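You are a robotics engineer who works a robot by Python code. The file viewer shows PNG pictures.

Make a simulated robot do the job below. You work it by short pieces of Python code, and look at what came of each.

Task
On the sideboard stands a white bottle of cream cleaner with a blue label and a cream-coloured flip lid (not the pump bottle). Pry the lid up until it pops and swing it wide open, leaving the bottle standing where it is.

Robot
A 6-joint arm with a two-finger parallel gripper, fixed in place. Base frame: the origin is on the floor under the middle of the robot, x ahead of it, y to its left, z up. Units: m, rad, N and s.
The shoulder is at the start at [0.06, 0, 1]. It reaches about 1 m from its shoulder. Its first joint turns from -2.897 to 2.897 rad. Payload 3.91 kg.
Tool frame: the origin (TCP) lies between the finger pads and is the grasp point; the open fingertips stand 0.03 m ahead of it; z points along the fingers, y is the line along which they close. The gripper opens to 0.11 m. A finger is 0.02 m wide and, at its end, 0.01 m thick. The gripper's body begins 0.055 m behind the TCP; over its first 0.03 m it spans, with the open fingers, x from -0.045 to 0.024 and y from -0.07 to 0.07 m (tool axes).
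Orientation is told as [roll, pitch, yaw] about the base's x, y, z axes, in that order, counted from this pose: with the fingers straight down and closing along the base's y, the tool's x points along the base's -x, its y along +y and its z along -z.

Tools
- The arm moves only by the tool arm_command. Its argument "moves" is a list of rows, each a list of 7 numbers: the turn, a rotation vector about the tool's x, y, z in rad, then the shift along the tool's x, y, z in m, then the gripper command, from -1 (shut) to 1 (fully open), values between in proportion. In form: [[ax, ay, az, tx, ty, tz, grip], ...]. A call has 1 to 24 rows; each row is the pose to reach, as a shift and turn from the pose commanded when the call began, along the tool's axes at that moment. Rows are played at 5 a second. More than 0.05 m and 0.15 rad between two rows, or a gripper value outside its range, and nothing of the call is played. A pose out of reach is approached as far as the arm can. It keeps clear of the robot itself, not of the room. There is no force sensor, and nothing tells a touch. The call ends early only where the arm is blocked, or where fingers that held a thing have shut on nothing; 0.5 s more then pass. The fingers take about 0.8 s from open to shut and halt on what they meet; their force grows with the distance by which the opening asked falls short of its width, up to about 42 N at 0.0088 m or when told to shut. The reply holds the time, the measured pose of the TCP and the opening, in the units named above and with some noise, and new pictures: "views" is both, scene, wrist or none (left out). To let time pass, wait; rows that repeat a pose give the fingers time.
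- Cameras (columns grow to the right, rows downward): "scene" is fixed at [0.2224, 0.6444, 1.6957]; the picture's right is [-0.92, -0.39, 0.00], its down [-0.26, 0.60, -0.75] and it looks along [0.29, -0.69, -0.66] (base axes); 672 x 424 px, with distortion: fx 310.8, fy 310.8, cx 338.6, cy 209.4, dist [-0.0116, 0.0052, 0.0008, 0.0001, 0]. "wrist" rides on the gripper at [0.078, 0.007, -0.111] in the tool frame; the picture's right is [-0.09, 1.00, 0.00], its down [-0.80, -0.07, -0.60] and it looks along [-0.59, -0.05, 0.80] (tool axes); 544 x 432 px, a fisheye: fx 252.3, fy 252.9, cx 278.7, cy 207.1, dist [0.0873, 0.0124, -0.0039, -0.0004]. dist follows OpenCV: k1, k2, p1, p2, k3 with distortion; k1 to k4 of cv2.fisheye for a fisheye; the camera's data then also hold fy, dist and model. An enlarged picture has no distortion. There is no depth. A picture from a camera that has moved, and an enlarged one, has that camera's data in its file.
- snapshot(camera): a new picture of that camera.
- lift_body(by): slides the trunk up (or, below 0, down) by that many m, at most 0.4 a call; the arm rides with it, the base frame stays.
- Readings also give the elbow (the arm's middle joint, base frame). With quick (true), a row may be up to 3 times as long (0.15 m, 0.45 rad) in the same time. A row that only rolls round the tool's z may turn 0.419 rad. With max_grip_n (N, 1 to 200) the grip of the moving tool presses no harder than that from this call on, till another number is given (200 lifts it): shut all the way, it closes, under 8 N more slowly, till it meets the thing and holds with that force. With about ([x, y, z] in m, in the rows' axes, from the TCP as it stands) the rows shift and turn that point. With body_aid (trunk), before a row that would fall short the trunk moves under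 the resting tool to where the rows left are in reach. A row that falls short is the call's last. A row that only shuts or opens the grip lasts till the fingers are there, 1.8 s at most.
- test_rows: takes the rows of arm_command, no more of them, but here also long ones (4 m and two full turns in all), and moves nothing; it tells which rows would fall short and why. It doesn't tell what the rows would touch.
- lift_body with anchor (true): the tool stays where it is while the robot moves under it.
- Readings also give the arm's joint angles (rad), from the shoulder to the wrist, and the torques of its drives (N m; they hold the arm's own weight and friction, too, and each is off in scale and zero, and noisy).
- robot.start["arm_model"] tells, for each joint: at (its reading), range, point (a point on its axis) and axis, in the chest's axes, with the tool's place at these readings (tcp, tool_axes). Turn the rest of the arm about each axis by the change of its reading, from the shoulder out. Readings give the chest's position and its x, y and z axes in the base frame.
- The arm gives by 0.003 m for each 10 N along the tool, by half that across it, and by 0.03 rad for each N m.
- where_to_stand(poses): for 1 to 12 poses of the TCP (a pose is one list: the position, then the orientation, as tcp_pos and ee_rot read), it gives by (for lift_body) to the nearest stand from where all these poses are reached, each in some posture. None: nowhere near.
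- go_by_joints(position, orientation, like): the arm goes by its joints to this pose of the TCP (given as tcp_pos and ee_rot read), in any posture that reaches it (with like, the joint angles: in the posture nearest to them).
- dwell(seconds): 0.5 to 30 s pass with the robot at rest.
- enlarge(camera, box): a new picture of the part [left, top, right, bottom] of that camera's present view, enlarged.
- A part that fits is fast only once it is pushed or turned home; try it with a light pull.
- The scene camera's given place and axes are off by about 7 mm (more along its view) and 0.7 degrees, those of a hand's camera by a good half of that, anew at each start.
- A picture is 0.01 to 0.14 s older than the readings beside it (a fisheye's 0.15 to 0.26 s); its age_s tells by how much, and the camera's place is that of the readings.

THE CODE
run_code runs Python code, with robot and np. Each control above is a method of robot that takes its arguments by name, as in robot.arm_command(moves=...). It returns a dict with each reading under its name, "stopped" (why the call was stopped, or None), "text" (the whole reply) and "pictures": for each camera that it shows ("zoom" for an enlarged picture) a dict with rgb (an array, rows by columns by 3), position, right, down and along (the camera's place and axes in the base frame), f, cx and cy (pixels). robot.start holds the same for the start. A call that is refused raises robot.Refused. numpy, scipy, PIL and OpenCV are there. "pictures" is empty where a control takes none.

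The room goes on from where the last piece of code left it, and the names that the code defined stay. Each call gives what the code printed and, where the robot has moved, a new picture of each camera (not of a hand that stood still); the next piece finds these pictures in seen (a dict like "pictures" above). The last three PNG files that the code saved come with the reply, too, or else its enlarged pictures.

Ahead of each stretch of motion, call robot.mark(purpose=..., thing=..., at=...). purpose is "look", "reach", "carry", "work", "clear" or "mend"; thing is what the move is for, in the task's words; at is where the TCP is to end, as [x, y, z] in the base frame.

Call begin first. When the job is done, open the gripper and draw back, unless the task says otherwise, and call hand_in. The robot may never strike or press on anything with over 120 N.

Request:
begin()

```text
The code runs in /workdir/runs/start0.
time: 0.0
tcp_pos: [-0.1123, -0.3413, 1.1589]
ee_rot: [0.004, 0.001, -0.001]
grip_width: 0.1103
joint angles: [1.866, 0.159, 0.0, 1.464, 0.0, 1.518, -1.866]
joint torques: [0.72, -9.43, -0.04, -8.99, -0.94, -0.03, 0.1]
elbow: [0.0526, -0.0173, 1.4331]
trunk travel left (down, up): [-0.415, 0.125]
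chest position: [-0.0013, -0.001, 0.9998]
chest axes: [[1.0, -0.0002, 0.0009], [0.0002, 1.0, 0.0009], [-0.0009, -0.0009, 1.0]]
at 0 s; pictures: scene, wrist
```

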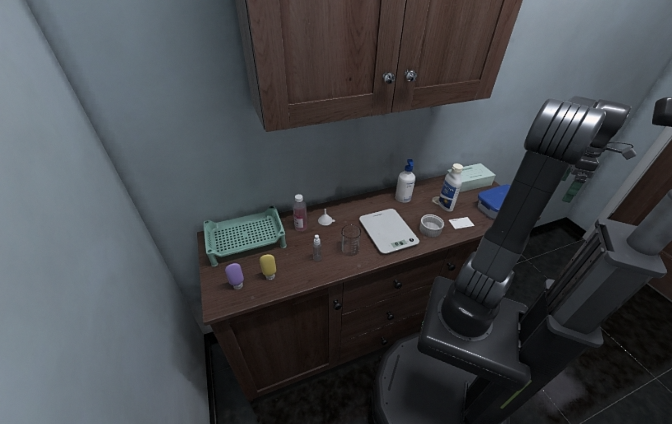

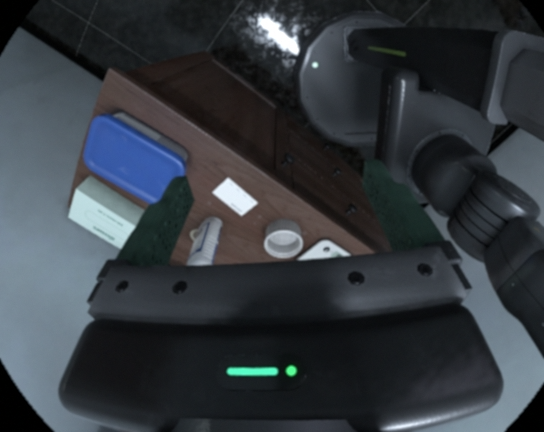

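```python
print(robot.start.keys())
for k,v in robot.start.items():
    if k!='pictures': print(k,v)
for c,p in robot.start['pictures'].items():
    print(c,{k:v for k,v in p.items() if k!='rgb'})
from PIL import Image
r=robot.enlarge(camera='scene',box=[410,150,500,225])
print(r['text'])
z1=r['pictures']['zoom']; print({k:v for k,v in z1.items() if k!='rgb'}, z1['rgb'].shape)
r=robot.enlarge(camera='scene',box=[350,130,560,270])
z2=r['pictures']['zoom']
r=robot.enlarge(camera='wrist',box=[150,170,310,290])
z3=r['pictures']['zoom']
```

```text
dict_keys(['stopped', 'text', 'time', 'tcp_pos', 'ee_rot', 'grip_width', 'joint angles', 'joint torques', 'elbow', 'trunk travel left (down, up)', 'chest position', 'chest axes', 'pictures', 'arm_model'])
stopped None
text time: 0.0
tcp_pos: [-0.1123, -0.3413, 1.1589]
ee_rot: [0.004, 0.001, -0.001]
grip_width: 0.1103
joint angles: [1.866, 0.159, 0.0, 1.464, 0.0, 1.518, -1.866]
joint torques: [0.72, -9.43, -0.04, -8.99, -0.94, -0.03, 0.1]
elbow: [0.0526, -0.0173, 1.4331]
trunk travel left (down, up): [-0.415, 0.125]
chest position: [-0.0013, -0.001, 0.9998]
chest axes: [[1.0, -0.0002, 0.0009], [0.0002, 1.0, 0.0009], [-0.0009, -0.0009, 1.0]]
time 0.0
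tcp_pos [-0.1123, -0.3413, 1.1589]
ee_rot [0.004, 0.001, -0.001]
grip_width 0.1103
joint angles [1.866, 0.159, 0.0, 1.464, 0.0, 1.518, -1.866]
joint torques [0.72, -9.43, -0.04, -8.99, -0.94, -0.03, 0.1]
elbow [0.0526, -0.0173, 1.4331]
trunk travel left (down, up) [-0.415, 0.125]
chest position [-0.0013, -0.001, 0.9998]
chest axes [[1.0, -0.0002, 0.0009], [0.0002, 1.0, 0.0009], [-0.0009, -0.0009, 1.0]]
arm_model {'at': [1.86593, 0.159, 0.0, 1.46485, 0.0, 1.51774, -1.86576], 'range': [[-2.86234, 2.86234], [-1.46608, 2.05949], [0.0, 0.0], [0.03491, 2.6529], [-2.86234, 2.86234], [-2.00713, 2.00713], [-3.00197, 3.00197]], 'point': [[0.0607, 0.0007, -0.1799], [0.0609, 0.0009, 0.0001], [0.055, -0.0186, 0.1275], [0.0558, -0.0166, 0.4326], [0.0231, -0.1242, 0.3767], [-0.1103, -0.3392, 0.364], [-0.1104, -0.3392, 0.294]], 'axis': [[-0.0009, -0.0009, -1.0], [0.9567, -0.2909, -0.0006], [0.0, 0.0, 0.0], [0.9567, -0.2909, -0.0006], [-0.2906, -0.9554, -0.052], [0.9567, -0.2909, -0.0007], [-0.0009, -0.0008, -1.0]], 'slides': [False, False, False, False, False, False, False], 'tcp': [-0.1105, -0.3393, 0.159], 'tool_axes': [[-1.0, 0.0002, 0.0009], [0.0002, 1.0, -0.0008], [-0.0009, -0.0008, -1.0]]}
scene {'position': array([0.2224, 0.6444, 1.6957]), 'right': array([-0.9206, -0.3906,  0.    ]), 'down': array([-0.2567,  0.6049, -0.7538]), 'along': array([ 0.2944, -0.6939, -0.6571]), 'f': 310.8, 'cx': 338.6, 'cy': 209.4, 'fy': 310.8, 'dist': array([-0.0116,  0.0052,  0.0008,  0.0001,  0.    ]), 'model': 'radial', 'age_s': 0.101}
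wrist {'position': array([-0.1907, -0.3356,  1.2677]), 'right': array([0.0885, 0.9961, 0.0021]), 'down': array([ 0.8012, -0.0723,  0.5941]), 'along': array([ 0.5919, -0.0509, -0.8044]), 'f': 252.3, 'cx': 278.7, 'cy': 207.1, 'fy': 252.9, 'dist': array([ 0.0873,  0.0124, -0.0039, -0.0004]), 'model': 'fisheye', 'age_s': 0.221}
5.61 times; it has an f, cx and cy of its own
{'position': array([0.2224, 0.6444, 1.6957]), 'right': array([-0.9206, -0.3906,  0.    ]), 'down': array([-0.2567,  0.6049, -0.7538]), 'along': array([ 0.2944, -0.6939, -0.6571]), 'f': 1743.7, 'cx': -318.7, 'cy': 334.8, 'age_s': 0.101} (422, 672, 3)
at 0 s; pictures: 002_zoom.png, 003_zoom.png, 004_zoom.png
```

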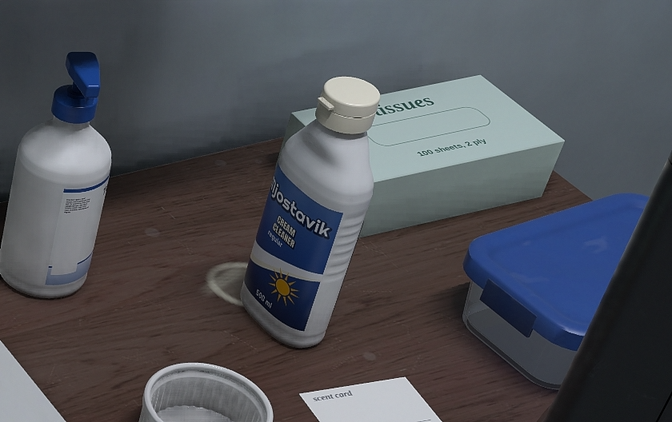

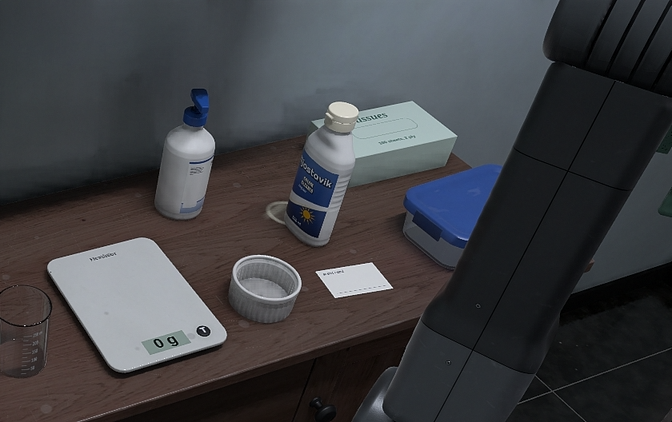

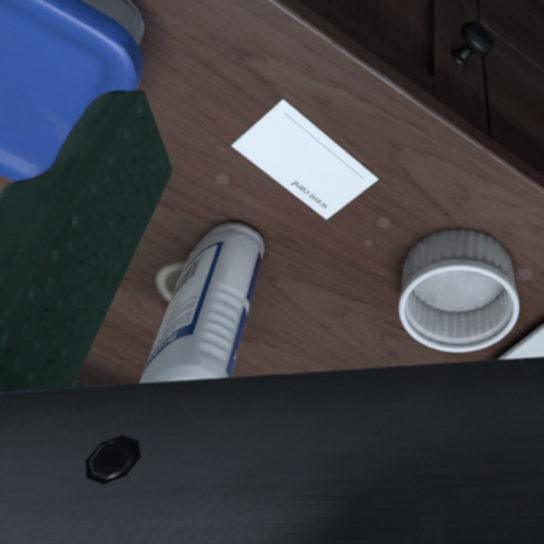

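```python
import cv2
def ray(p,u,v):
    if 'dist' in p and p.get('model')=='fisheye':
        K=np.array([[p['f'],0,p['cx']],[0,p['fy'],p['cy']],[0,0,1]])
        x,y=cv2.fisheye.undistortPoints(np.array([[[u,v]]],float),K,np.array(p['dist'],float))[0,0]
    elif 'dist' in p:
        K=np.array([[p['f'],0,p['cx']],[0,p['fy'],p['cy']],[0,0,1]])
        x,y=cv2.undistortPoints(np.array([[[u,v]]],float),K,np.array(p['dist'],float))[0,0]
    else:
        x=(u-p['cx'])/p['f'];y=(v-p['cy'])/p['f']
    d=np.array(p['along'])+x*np.array(p['right'])+y*np.array(p['down'])
    return np.array(p['position']),d/np.linalg.norm(d)
def tri(*rs):
    A=np.zeros((3,3));b=np.zeros(3)
    for o,d in rs:
        M=np.eye(3)-np.outer(d,d);A+=M;b+=M@o
    x=np.linalg.solve(A,b)
    return x,[round(float(np.linalg.norm(np.cross(x-o,d))),4) for o,d in rs]
def onz(r,z):
    o,d=r;return o+d*(z-o[2])/d[2]
def proj(p,X):
    X=np.atleast_2d(np.array(X,float))-p['position']
    c=np.stack([X@p['right'],X@p['down'],X@p['along']],1)
    if 'dist' in p:
        K=np.array([[p['f'],0,p['cx']],[0,p['fy'],p['cy']],[0,0,1]])
        if p['model']=='fisheye':
            return cv2.fisheye.projectPoints(c.reshape(-1,1,3),np.zeros(3),np.zeros(3),K,np.array(p['dist'],float))[0].reshape(-1,2)
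        return cv2.projectPoints(c,np.zeros(3),np.zeros(3),K,np.array(p['dist'],float))[0].reshape(-1,2)
    return np.stack([p['cx']+p['f']*c[:,0]/c[:,2],p['cy']+p['f']*c[:,1]/c[:,2]],1)
# card
for a,b in [((316,271),(327,219)),((372,262),(232,146)),((393,288),(283,99)),((334,298),(379,179))]:
    print(tri(ray(z2,*a),ray(z3,*b)))
print('ramekin',tri(ray(z2,266,278),ray(z3,459,306)))
r=robot.enlarge(camera='scene',box=[440,155,476,181]); z4=r['pictures']['zoom']; print(r['text'])
r=robot.enlarge(camera='scene',box=[425,155,480,220]); z5=r['pictures']['zoom']; print(r['text'])
r=robot.enlarge(camera='scene',box=[220,0,560,230]); z6=r['pictures']['zoom']; print(r['text'])
```

```text
(array([ 0.17292458, -0.45199786,  0.78487547]), [0.0093, 0.0093])
(array([ 0.10106509, -0.50852006,  0.78198346]), [0.0105, 0.0105])
(array([ 0.06795335, -0.46514742,  0.7790922 ]), [0.01, 0.01])
(array([ 0.14175931, -0.40791347,  0.78144789]), [0.0088, 0.0088])
ramekin (array([ 0.23475236, -0.3566313 ,  0.82842373]), [0.0071, 0.0071])
15.50 times; it has an f, cx and cy of its own
6.48 times; it has an f, cx and cy of its own
1.82 times; it has an f, cx and cy of its own
at 0 s; pictures: 005_zoom.png, 006_zoom.png, 007_zoom.png
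```

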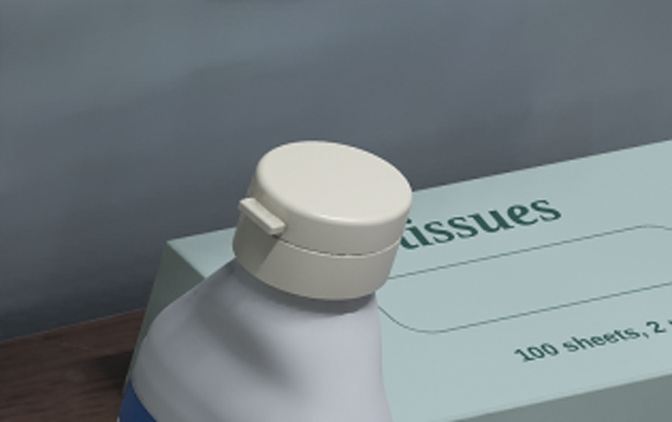

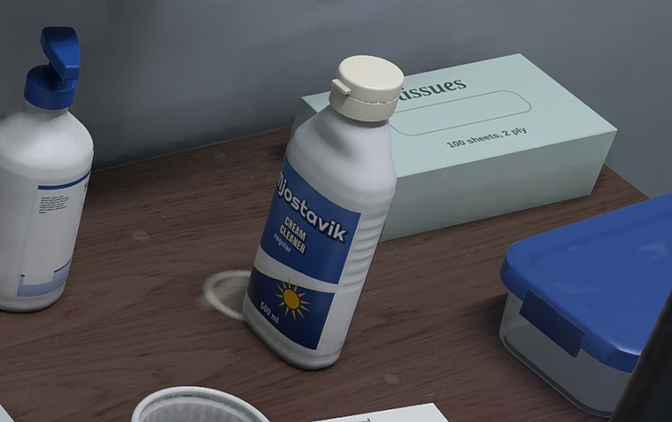

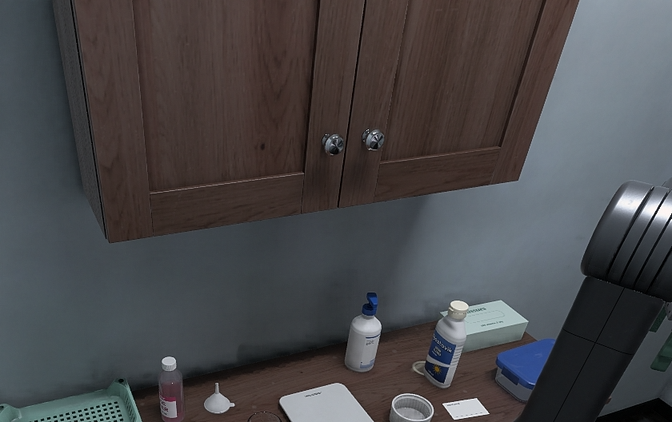

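```python
np.set_printoptions(precision=4,suppress=True)
S=robot.start['pictures']['scene'];W=robot.start['pictures']['wrist']
zt=0.782
print('front edge',onz(ray(S,205,320),zt),onz(ray(z2,418,318),zt), 'wrist',onz(ray(W,109,69),zt),onz(ray(W,375,248),zt))
print('back edge',onz(ray(S,197,231),zt),onz(ray(z1,280,139),zt),onz(ray(z1,130,172),zt))
# bottle's base
for uv in [(243,312),(290,360),(312,369),(335,360)]:
    print('base',uv,onz(ray(z5,*uv),zt))
print('wrist base near end',onz(ray(z3,240,222),zt))
for z in (0.96,0.97,0.98,0.99,1.0):
    c=onz(ray(z4,333,184),z); l=onz(ray(z4,256,172),z); rr=onz(ray(z4,411,196),z)
    a=onz(ray(z4,240,201),z-0.008);b=onz(ray(z4,273,228),z-0.008)
    t=(a+b)/2-c
    print(z,c,np.linalg.norm(l-rr),'tab',t,np.degrees(np.arctan2(t[1],t[0])),b-a,np.degrees(np.arctan2((b-a)[1],(b-a)[0])))
a=onz(ray(z5,257,247),0.85);b=onz(ray(z5,315,290),0.85);print(np.degrees(np.arctan2((b-a)[1],(b-a)[0])))
for z in (1.25,1.3,1.35,1.4):
    print('cab',z,onz(ray(z6,108,242),z),onz(ray(z6,519,181),z))
r=robot.enlarge(camera='scene',box=[540,110,660,220]); z7=r['pictures']['zoom']
r=robot.enlarge(camera='wrist',box=[90,150,230,290]); z8=r['pictures']['zoom']
r=robot.enlarge(camera='wrist',box=[330,135,470,275]); z9=r['pictures']['zoom']
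```

```text
front edge [0.8142 0.3386 0.782 ] [ 0.0263 -0.402   0.782 ] wrist [-0.1977 -0.668   0.782 ] [ 0.3359 -0.105   0.782 ]
back edge [1.12   0.0346 0.782 ] [ 0.2338 -0.7856  0.782 ] [ 0.3493 -0.6807  0.782 ]
base (243, 312) [ 0.2284 -0.5403  0.782 ]
base (290, 360) [ 0.19   -0.5007  0.782 ]
base (312, 369) [ 0.1748 -0.4971  0.782 ]
base (335, 360) [ 0.1615 -0.5128  0.782 ]
wrist base near end [ 0.1818 -0.5277  0.782 ]
0.96 [ 0.1907 -0.5925  0.96  ] 0.04116999027029062 tab [ 0.0173  0.0106 -0.008 ] 31.587689458166786 [-0.0102  0.0103  0.    ] 134.93581815612632
0.97 [ 0.1912 -0.5756  0.97  ] 0.040610387303452365 tab [ 0.0171  0.0103 -0.008 ] 31.15184656414198 [-0.0101  0.0101  0.    ] 134.9358181561254
0.98 [ 0.1916 -0.5588  0.98  ] 0.04005078433661414 tab [ 0.0168  0.01   -0.008 ] 30.699494175851 [-0.01  0.01  0.  ] 134.93581815612507
0.99 [ 0.192 -0.542  0.99 ] 0.03949118136977584 tab [ 0.0166  0.0097 -0.008 ] 30.22973586171355 [-0.0098  0.0098  0.    ] 134.93581815612612
1.0 [ 0.1925 -0.5252  1.    ] 0.038931578402937636 tab [ 0.0163  0.0093 -0.008 ] 29.74161423792198 [-0.0097  0.0097  0.    ] 134.9358181561259
143.33367484860153
cab 1.25 [ 0.7721 -0.0752  1.25  ] [ 0.1481 -0.6292  1.25  ]
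cab 1.3 [0.7104 0.0055 1.3   ] [ 0.1564 -0.4863  1.3   ]
cab 1.35 [0.6487 0.0862 1.35  ] [ 0.1647 -0.3435  1.35  ]
cab 1.4 [0.5871 0.167  1.4   ] [ 0.1731 -0.2006  1.4   ]
at 0 s; pictures: 008_zoom.png, 009_zoom.png, 010_zoom.png
```

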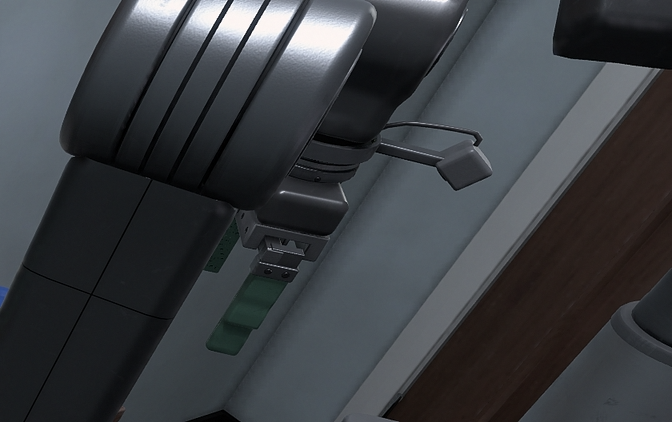

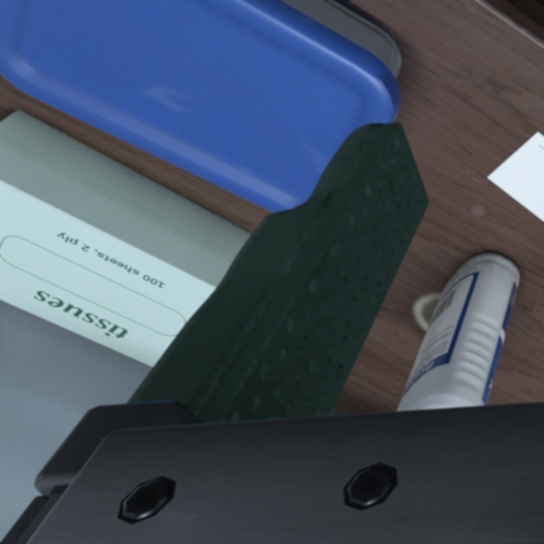

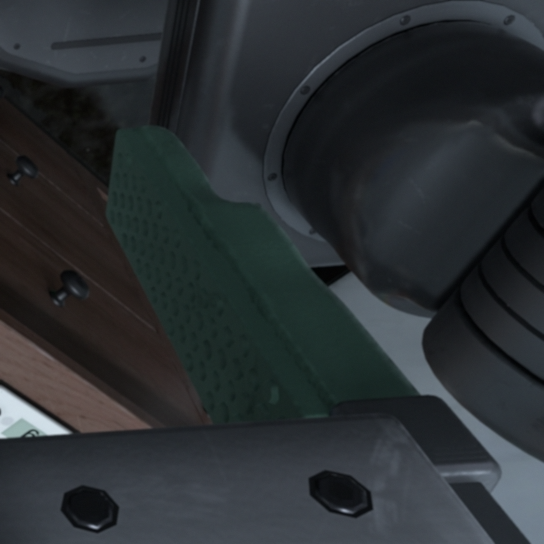

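```python
from scipy.spatial.transform import Rotation as Rot, Slerp
from scipy.optimize import least_squares
am=robot.start['arm_model']
R0=np.diag([-1.,1,-1])
def R_of(e): return Rot.from_euler('xyz',e).as_matrix()@R0
def e_of(R): return Rot.from_matrix(R@R0.T).as_euler('xyz')
def fk(q,chest=np.array(robot.start['chest position']),pts=False):
    R=np.eye(3);t=np.zeros(3);P=[]
    for i in range(7):
        a=np.array(am['axis'][i]);p=np.array(am['point'][i])
        P.append(R@p+t+chest)
        if np.linalg.norm(a)<.5: continue
        Ri=Rot.from_rotvec(a/np.linalg.norm(a)*(q[i]-am['at'][i])).as_matrix()
        t=R@(p-Ri@p)+t;R=R@Ri
    out=(R@np.array(am['tcp'])+t+chest,R@np.array(am['tool_axes']).T)
    return out+(np.array(P),) if pts else out
def ik(p,R,q0):
    idx=[0,1,3,4,5,6]
    def f(x):
        q=np.zeros(7);q[idx]=x;pp,RR=fk(q)
        return np.r_[pp-p,0.3*Rot.from_matrix(RR@R.T).as_rotvec()]
    s=least_squares(f,np.array(q0)[idx]);q=np.zeros(7);q[idx]=s.x
    return q,np.linalg.norm(s.fun)
def toolR(az,pitch,up=1):
    az,pitch=np.radians([az,pitch])
    z=np.array([np.cos(az)*np.cos(pitch),np.sin(az)*np.cos(pitch),-np.sin(pitch)])
    x=up*np.array([np.cos(az)*np.sin(pitch),np.sin(az)*np.sin(pitch),np.cos(pitch)])
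    return np.stack([x,np.cross(z,x),z],1)
C=np.array([0.195,-0.54,0.99])
for up in (1,-1):
  for back,dz in ((0.11,0.0),(0.015,-0.025),(0.015,0.03)):
    R=toolR(-45,5,up);p=C-back*R[:,2]*[1,1,0]+[0,0,dz]
    for q0 in ([1.6,.5,0,2,-.8,-1,-2.7 if up==1 else .5],[1.6,.5,0,2,2.3,1,.4 if up==1 else -2.6],[1.6,.5,0,2,-2.3,1,-.4 if up==1 else 2.6]):
        print(up,back,dz,ik(p,R,q0))
print(e_of(toolR(-45,5,1)))
```

```text
1 0.11 0.0 (array([ 1.7237,  0.7135,  0.    ,  2.203 , -0.9667, -1.3528, -2.9549]), np.float64(1.0819514415285823e-10))
1 0.11 0.0 (array([1.9024, 0.6622, 0.    , 1.9001, 1.9117, 1.2536, 0.5458]), np.float64(3.966079726092835e-12))
1 0.11 0.0 (array([ 1.9024,  0.6622,  0.    ,  1.9001, -4.3715,  1.2536,  0.5458]), np.float64(6.361850336598358e-10))
1 0.015 -0.025 (array([ 1.4978,  0.8251,  0.    ,  2.0183, -0.7527, -1.2613, -2.9374]), np.float64(5.063074193734423e-13))
1 0.015 -0.025 (array([1.7048, 0.784 , 0.    , 1.7559, 2.0859, 1.1444, 0.5186]), np.float64(7.589417965356884e-12))
1 0.015 -0.025 (array([ 1.7048,  0.784 ,  0.    ,  1.7559, -4.1973,  1.1444,  0.5186]), np.float64(2.6164436717731894e-08))
1 0.015 0.03 (array([ 1.503 ,  0.6834,  0.    ,  2.0187, -0.7953, -1.1614, -2.8304]), np.float64(1.713667816981735e-08))
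1 0.015 0.03 (array([1.6961, 0.6415, 0.    , 1.7468, 2.0267, 1.0687, 0.6657]), np.float64(1.6062200265266525e-14))
1 0.015 0.03 (array([ 1.6961,  0.6415,  0.    ,  1.7468, -4.2565,  1.0687,  0.6657]), np.float64(1.4026979702706491e-08))
-1 0.11 0.0 (array([ 1.7238,  0.7136,  0.    ,  2.2029, -0.9667, -1.3528,  0.1866]), np.float64(1.182123891880646e-10))
-1 0.11 0.0 (array([ 1.9025,  0.6623,  0.    ,  1.9   ,  1.9117,  1.2537, -2.5959]), np.float64(5.62050884998468e-12))
-1 0.11 0.0 (array([ 1.9025,  0.6623,  0.    ,  1.9   , -4.3715,  1.2537,  3.6873]), np.float64(5.058245887223977e-15))
-1 0.015 -0.025 (array([ 1.4978,  0.8253,  0.    ,  2.0183, -0.7528, -1.2613,  0.2041]), np.float64(8.297669266566762e-13))
-1 0.015 -0.025 (array([ 1.7048,  0.7841,  0.    ,  1.7559,  2.0859,  1.1445, -2.6231]), np.float64(1.3970252642515014e-11))
-1 0.015 -0.025 (array([ 1.7048,  0.7841,  0.    ,  1.7559, -4.1973,  1.1445,  3.6601]), np.float64(3.9778176972327454e-15))
-1 0.015 0.03 (array([ 1.503 ,  0.6835,  0.    ,  2.0187, -0.7953, -1.1615,  0.3111]), np.float64(2.629029424472207e-15))
-1 0.015 0.03 (array([ 1.6961,  0.6416,  0.    ,  1.7468,  2.0267,  1.0688, -2.476 ]), np.float64(5.782207609103721e-15))
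-1 0.015 0.03 (array([ 1.6961,  0.6416,  0.    ,  1.7468, -4.2565,  1.0688,  3.8072]), np.float64(4.9237576784129464e-09))
[0.     1.4835 2.3562]
at 0 s; pictures: none, as the robot has not moved
```

```python
cmd={'p':np.array(robot.start['tcp_pos']),'R':R_of([0,0,0]),'g':1.0}
def rows_for(poses):
    return [list(Rot.from_matrix(cmd['R'].T@R).as_rotvec())+list(cmd['R'].T@(np.array(p)-cmd['p']))+[float(g)] for p,R,g in poses]
def line(p,R,g,n,ease=False,frm=None):
    p0,Rs,g0=frm or (cmd['p'],cmd['R'],cmd['g'])
    sl=Slerp([0,1],Rot.from_matrix([Rs,R]))
    w=np.ones(n)
    if ease and n>=6: w[[0,-1]]=.4;w[[1,-2]]=.8
    s=np.minimum(np.cumsum(w)/w.sum(),1)
    return [(p0+(np.array(p)-p0)*t,sl(t).as_matrix(),g0+(g-g0)*t) for t in s]
log=[]
def play(poses,**k):
    r=robot.arm_command(moves=[[float(x) for x in row] for row in rows_for(poses)],**k)
    cmd.update(p=np.array(poses[-1][0]),R=poses[-1][1],g=poses[-1][2])
    print(r['text']);print('stopped',r['stopped'],'err',np.array(r['tcp_pos'])-cmd['p'],Rot.from_matrix(R_of(r['ee_rot'])@cmd['R'].T).as_rotvec())
    log.append(r);return r
Ra=toolR(-45,5,1);pa=C-0.11*Ra[:,2]*[1,1,0]+[0.007,0.007,0.005]
path=line(pa,Ra,0.28,21,True)
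q=np.array(robot.start['joint angles'])
for p,R,g in path[::2]:
    q,e=ik(p,R,q);P=fk(q,pts=True)[2]
    print(q,'elbow',P[3],'wrist',P[5],'cam',p+R@[.078,.007,-.111])
print(robot.test_rows(moves=[[float(x) for x in r] for r in rows_for(path)])['text'])
```

```text
[ 1.8507  0.1459  0.      1.4887 -0.0029  1.4709 -1.8881] elbow [ 0.0563 -0.0122  1.4326] wrist [-0.1046 -0.3366  1.3604] cam [-0.1841 -0.3357  1.2674]
[ 1.7804  0.0785  0.      1.6127 -0.0162  1.2472 -1.9843] elbow [0.0633 0.0161 1.4325] wrist [-0.0735 -0.3143  1.341 ] cam [-0.1566 -0.3412  1.2553]
[ 1.7089  0.019   0.      1.7489 -0.0239  0.9862 -2.0995] elbow [0.0657 0.0417 1.4307] wrist [-0.0461 -0.2897  1.3131] cam [-0.127  -0.3459  1.2404]
[ 1.6486 -0.0167  0.      1.8774 -0.0114  0.712  -2.2414] elbow [0.0644 0.0573 1.4289] wrist [-0.0263 -0.2677  1.2792] cam [-0.0988 -0.3494  1.2239]
[ 1.6056 -0.0193  0.      1.9832  0.0771  0.4353 -2.4722] elbow [0.062  0.0586 1.4288] wrist [-0.0139 -0.2507  1.2404] cam [-0.0721 -0.3525  1.2058]
[ 1.6248  0.0142  0.      2.0031  0.576   0.2618 -3.1503] elbow [0.0623 0.0441 1.4305] wrist [-0.0079 -0.2406  1.1983] cam [-0.0473 -0.3557  1.186 ]
[ 1.8209  0.0984  0.      1.9916  1.4833  0.4326 -4.3313] elbow [0.0618 0.0076 1.4327] wrist [-0.0072 -0.2389  1.1546] cam [-0.0243 -0.3596  1.1648]
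[ 1.9175  0.2398  0.      2.0334  1.8562  0.7043 -4.9762] elbow [ 0.0417 -0.0501  1.4295] wrist [-0.01   -0.2467  1.1113] cam [-0.003  -0.3648  1.1425]
[ 1.935   0.4035  0.      2.0304  1.9636  0.9564 -5.3551] elbow [ 0.0162 -0.1145  1.4151] wrist [-0.0144 -0.2642  1.0701] cam [ 0.0168 -0.3717  1.1196]
[ 1.9142  0.5583  0.      1.976   1.9558  1.1558 -5.6171] elbow [-0.0025 -0.1743  1.3913] wrist [-0.0185 -0.291   1.0328] cam [ 0.0354 -0.3806  1.0963]
[ 1.8909  0.6395  0.      1.9237  1.9223  1.2481 -5.7407] elbow [-0.0082 -0.2053  1.375 ] wrist [-0.0199 -0.3112  1.0129] cam [ 0.0462 -0.3871  1.0824]
would fall short: row 12, 13, 14, 15, 16, 17, 18, 19, 20, 21 (row 12: joint 6 at its end (1 is at the shoulder); short by 0.015 m and 0.14 rad; another posture of the arm reaches the last pose; with body_aid the robot looks for a place from which the rows are in reach)
at 0 s; pictures: scene, wrist
```

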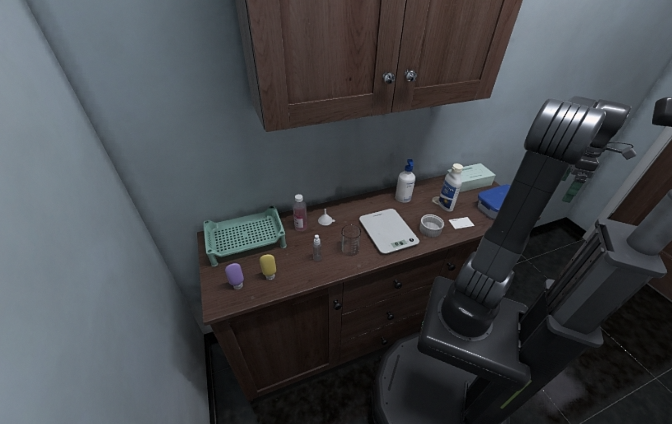

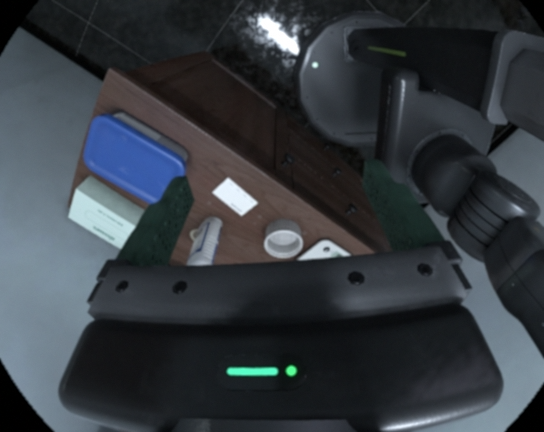

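```python
q0=np.array(robot.start['joint angles'])
qa,_=ik(pa,Ra,[1.9,.66,0,1.9,1.9,1.25,.55]);print(qa,pa)
Rp=None;tot=0
for t in np.linspace(0,1,11):
    p,R,P=fk(q0+(qa-q0)*t,pts=True)
    if Rp is not None: tot+=Rot.from_matrix(R@Rp.T).magnitude()
    Rp=R
    print('tcp',p,'tip',p+.03*R[:,2],'cam',p+R@[.078,.007,-.111],'elbow',P[3])
print(tot)
```

```text
[1.8909 0.6395 0.     1.9237 1.9223 1.2481 0.5425] [ 0.1245 -0.4555  0.995 ]
tcp [-0.1119 -0.3405  1.1591] tip [-0.1119 -0.3405  1.1291] cam [-0.1898 -0.3333  1.2702] elbow [ 0.0545 -0.0176  1.4324]
tcp [-0.0736 -0.3497  1.1163] tip [-0.0676 -0.3496  1.087 ] cam [-0.1678 -0.323   1.2105] elbow [ 0.0484 -0.0374  1.431 ]
tcp [-0.0339 -0.3566  1.0823] tip [-0.0222 -0.3566  1.0547] cam [-0.1348 -0.3096  1.1601] elbow [ 0.0422 -0.0571  1.4287]
tcp [ 0.0052 -0.3629  1.0568] tip [ 0.022  -0.3636  1.032 ] cam [-0.0938 -0.2968  1.1223] elbow [ 0.0359 -0.0767  1.4253]
tcp [ 0.0415 -0.3701  1.0391] tip [ 0.0625 -0.372   1.0177] cam [-0.0491 -0.2882  1.0985] elbow [ 0.0296 -0.096   1.421 ]
tcp [ 0.0733 -0.3792  1.0276] tip [ 0.0974 -0.3831  1.0101] cam [-0.0061 -0.287   1.0881] elbow [ 0.0233 -0.1151  1.4156]
tcp [ 0.0989 -0.3908  1.0205] tip [ 0.1249 -0.3974  1.0071] cam [ 0.0299 -0.295   1.0876] elbow [ 0.0169 -0.1339  1.4094]
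tcp [ 0.1173 -0.405   1.0158] tip [ 0.144  -0.4149  1.0061] cam [ 0.0545 -0.312   1.0923] elbow [ 0.0106 -0.1524  1.4021]
tcp [ 0.1278 -0.4213  1.0112] tip [ 0.1537 -0.4349  1.0048] cam [ 0.0652 -0.3359  1.0963] elbow [ 0.0043 -0.1704  1.394 ]
tcp [ 0.1301 -0.4387  1.0048] tip [ 0.1542 -0.4561  1.0008] cam [ 0.0617 -0.3626  1.0943] elbow [-0.002  -0.1881  1.3849]
tcp [ 0.1245 -0.4555  0.995 ] tip [ 0.1456 -0.4766  0.9924] cam [ 0.0462 -0.3871  1.0824] elbow [-0.0082 -0.2053  1.375 ]
3.8782186806880645
at 0 s; pictures: none, as the robot has not moved
```

```python
robot.mark(purpose='reach',thing='flip lid of the cream cleaner bottle',at=[float(x) for x in pa])
r=robot.go_by_joints(position=[float(x) for x in pa],orientation=[float(x) for x in e_of(Ra)],like=[float(x) for x in qa])
print(r['text'],r['stopped']);log.append(r)
cmd.update(p=pa.copy(),R=Ra.copy())
print(np.array(r['tcp_pos'])-pa,Rot.from_matrix(R_of(r['ee_rot'])@Ra.T).as_rotvec())
```

```text
time: 4.1
tcp_pos: [0.1244, -0.456, 0.995]
ee_rot: [-0.03, 1.48, 2.322]
grip_width: 0.1103
joint angles: [1.89, 0.632, 0.0, 1.929, 1.923, 1.243, 0.545]
joint torques: [0.82, -15.09, -0.07, -3.48, 0.6, 0.83, 0.11]
elbow: [-0.0065, -0.2034, 1.3731]
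trunk travel left (down, up): [-0.415, 0.125]
chest position: [-0.0013, -0.0015, 0.9998]
chest axes: [[1.0, 0.0, 0.0009], [0.0, 1.0, 0.0014], [-0.0009, -0.0014, 1.0]] None
[-0.0001 -0.0005  0.    ] [ 0.0044  0.0005 -0.0043]
at 4 s; pictures: scene, wrist
```

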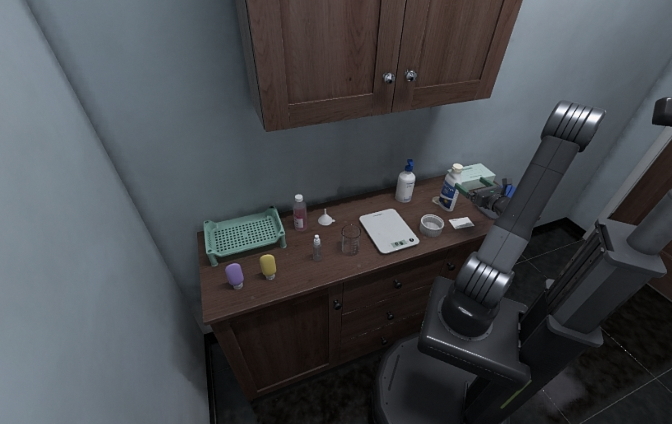

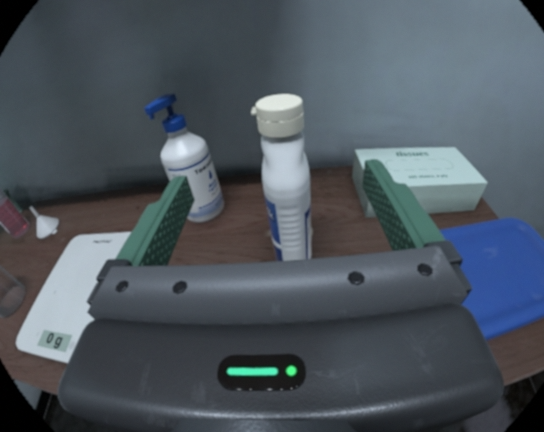

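```python
W1=seen['wrist'];S1=seen['scene']
w1=robot.enlarge(camera='wrist',box=[238,78,318,158])['pictures']['zoom']
w1b=robot.enlarge(camera='wrist',box=[140,50,420,330])['pictures']['zoom']
s1=robot.enlarge(camera='scene',box=[425,150,505,215])['pictures']['zoom']
for p in (w1,w1b,s1):print({k:v for k,v in p.items() if k!='rgb'})
```

```text
{'position': array([ 0.0465, -0.3883,  1.0818]), 'right': array([-0.7123, -0.6961, -0.0899]), 'down': array([-0.4171,  0.5228, -0.7434]), 'along': array([ 0.5645, -0.492 , -0.6628]), 'f': 1542.3, 'cx': 276.5, 'cy': 846.3, 'age_s': 0.228}
{'position': array([ 0.0465, -0.3883,  1.0818]), 'right': array([-0.7123, -0.6961, -0.0899]), 'down': array([-0.4171,  0.5228, -0.7434]), 'along': array([ 0.5645, -0.492 , -0.6628]), 'f': 406.7, 'cx': 268.8, 'cy': 310.0, 'age_s': 0.228}
{'position': array([0.2224, 0.6444, 1.6957]), 'right': array([-0.9206, -0.3906,  0.    ]), 'down': array([-0.2567,  0.6049, -0.7538]), 'along': array([ 0.2944, -0.6939, -0.6571]), 'f': 2010.4, 'cx': -483.8, 'cy': 386.0, 'age_s': 0.109}
at 4 s; pictures: 015_zoom.png, 016_zoom.png, 017_zoom.png
```

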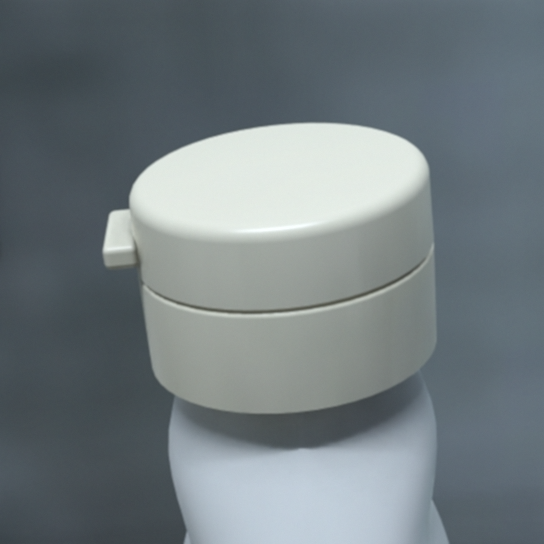

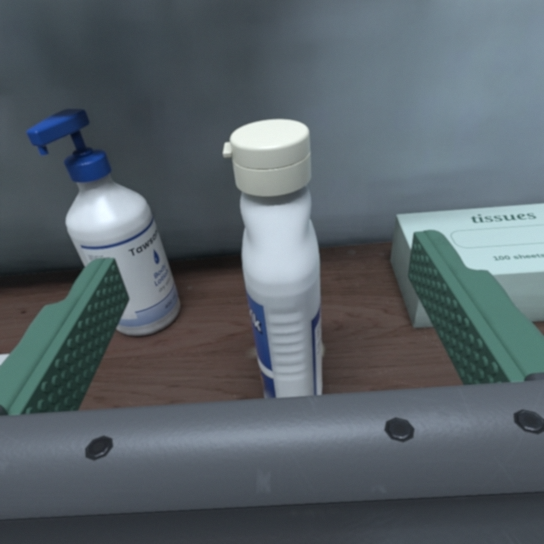

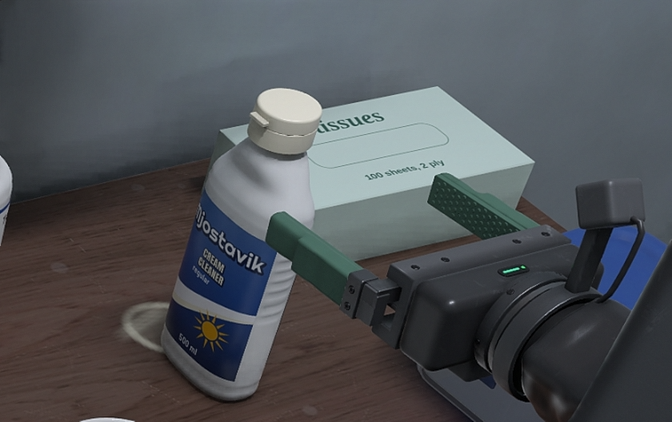

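```python
def pose(r): return np.array(r['tcp_pos']),R_of(r['ee_rot'])
P1=pose(log[-1])
def tips(P,w=0.1103):
    return np.array([P[0]+P[1]@[x,s*(w/2+o),0.03] for s in (-1,1) for o in (0,.01) for x in (.01,-.01)])
def over(p,X,name,sc=1.5):
    im=cv2.resize(p['rgb'],None,fx=sc,fy=sc,interpolation=cv2.INTER_CUBIC)
    if X is not None:
      for u,v in proj(p,X): cv2.circle(im,(int(round((u+.5)*sc-.5)),int(round((v+.5)*sc-.5))),2,(255,0,0),-1)
    Image.fromarray(im).save(name)
fl=robot.enlarge(camera='wrist',box=[140,160,220,240])['pictures']['zoom']
fr=robot.enlarge(camera='wrist',box=[340,140,420,220])['pictures']['zoom']
sf=robot.enlarge(camera='scene',box=[448,160,496,198])['pictures']['zoom']
over(fl,tips(P1),'a.png',1);over(fr,tips(P1),'b.png',1);over(sf,tips(P1),'c.png',2)
print(proj(fl,tips(P1))[:4],proj(fr,tips(P1))[4:],proj(sf,tips(P1)))
```

```text
[[355.5681  74.9149]
 [409.3789 234.9675]
 [262.1005  82.416 ]
 [322.3247 241.4393]] [[161.1669 123.1765]
 [138.7758 291.5791]
 [260.5245 115.2027]
 [230.766  284.7404]] [[171.1419 194.9208]
 [160.057  244.3442]
 [147.4602 201.0505]
 [136.5814 250.5292]
 [425.1505 129.1743]
 [411.9237 177.9867]
 [447.546  123.3775]
 [434.1364 172.1345]]
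at 4 s; pictures: a.png, b.png, c.png
```

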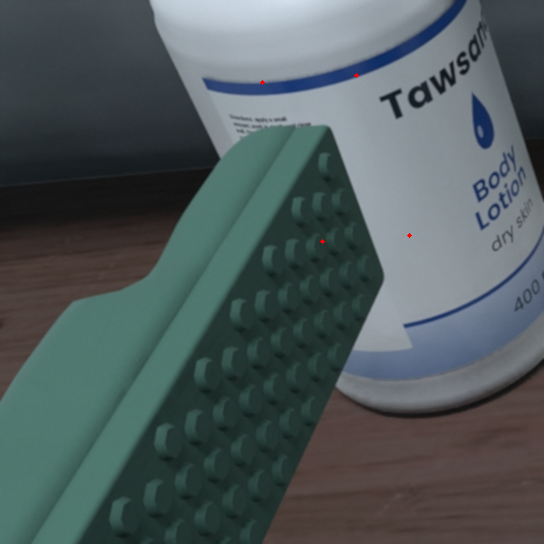

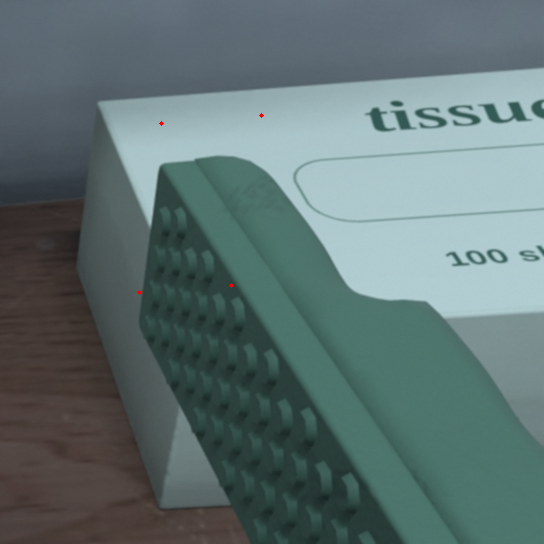

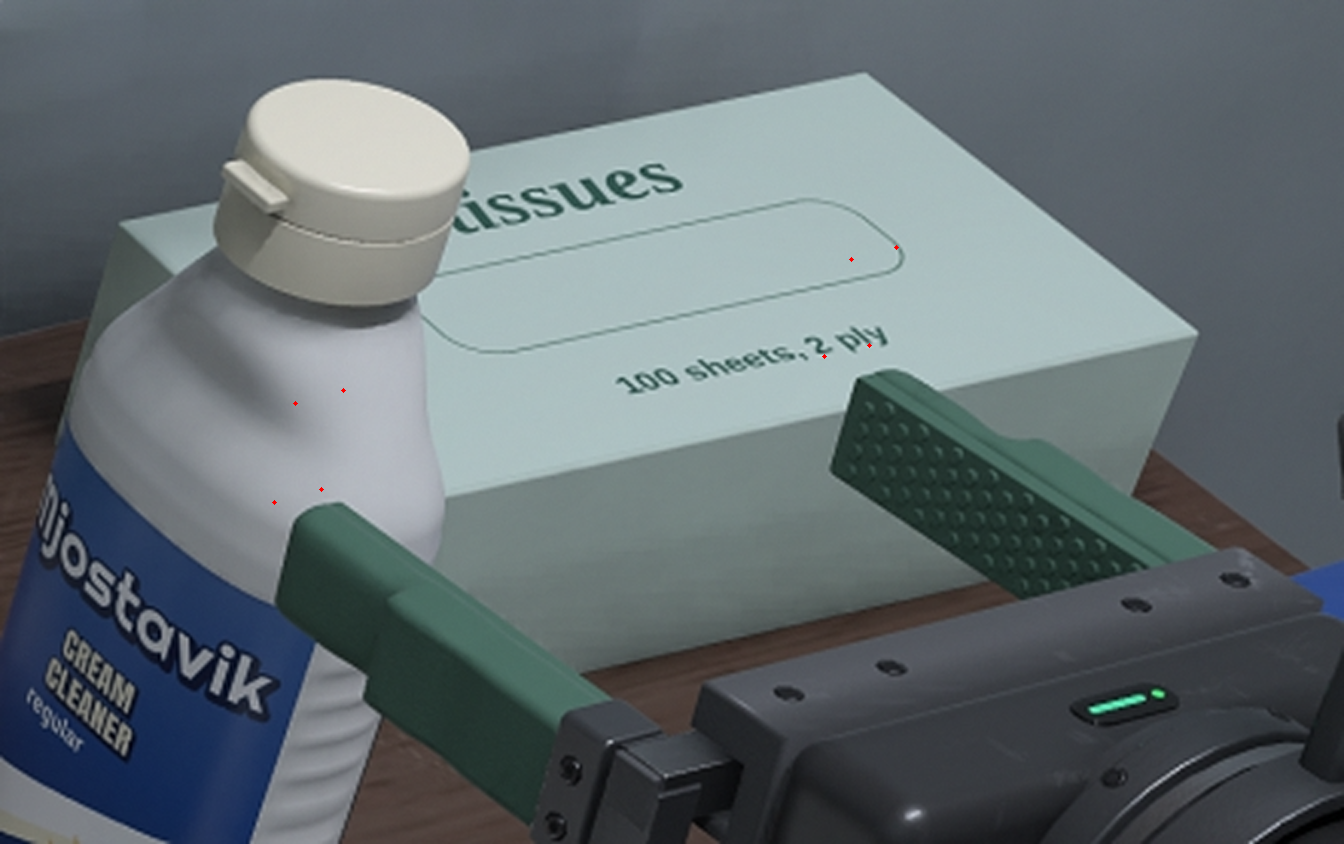

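```python
tb=robot.enlarge(camera='wrist',box=[345,90,495,240])['pictures']['zoom']
sl_=robot.enlarge(camera='wrist',box=[105,245,195,335])['pictures']['zoom']
sr_=robot.enlarge(camera='wrist',box=[345,230,435,320])['pictures']['zoom']
over(tb,None,'a.png',2)
Image.fromarray(np.hstack([sl_['rgb'],sr_['rgb']])).save('b.png')
over(w1,None,'c.png',2)
```

```text
at 4 s; pictures: a.png, b.png, c.png
```

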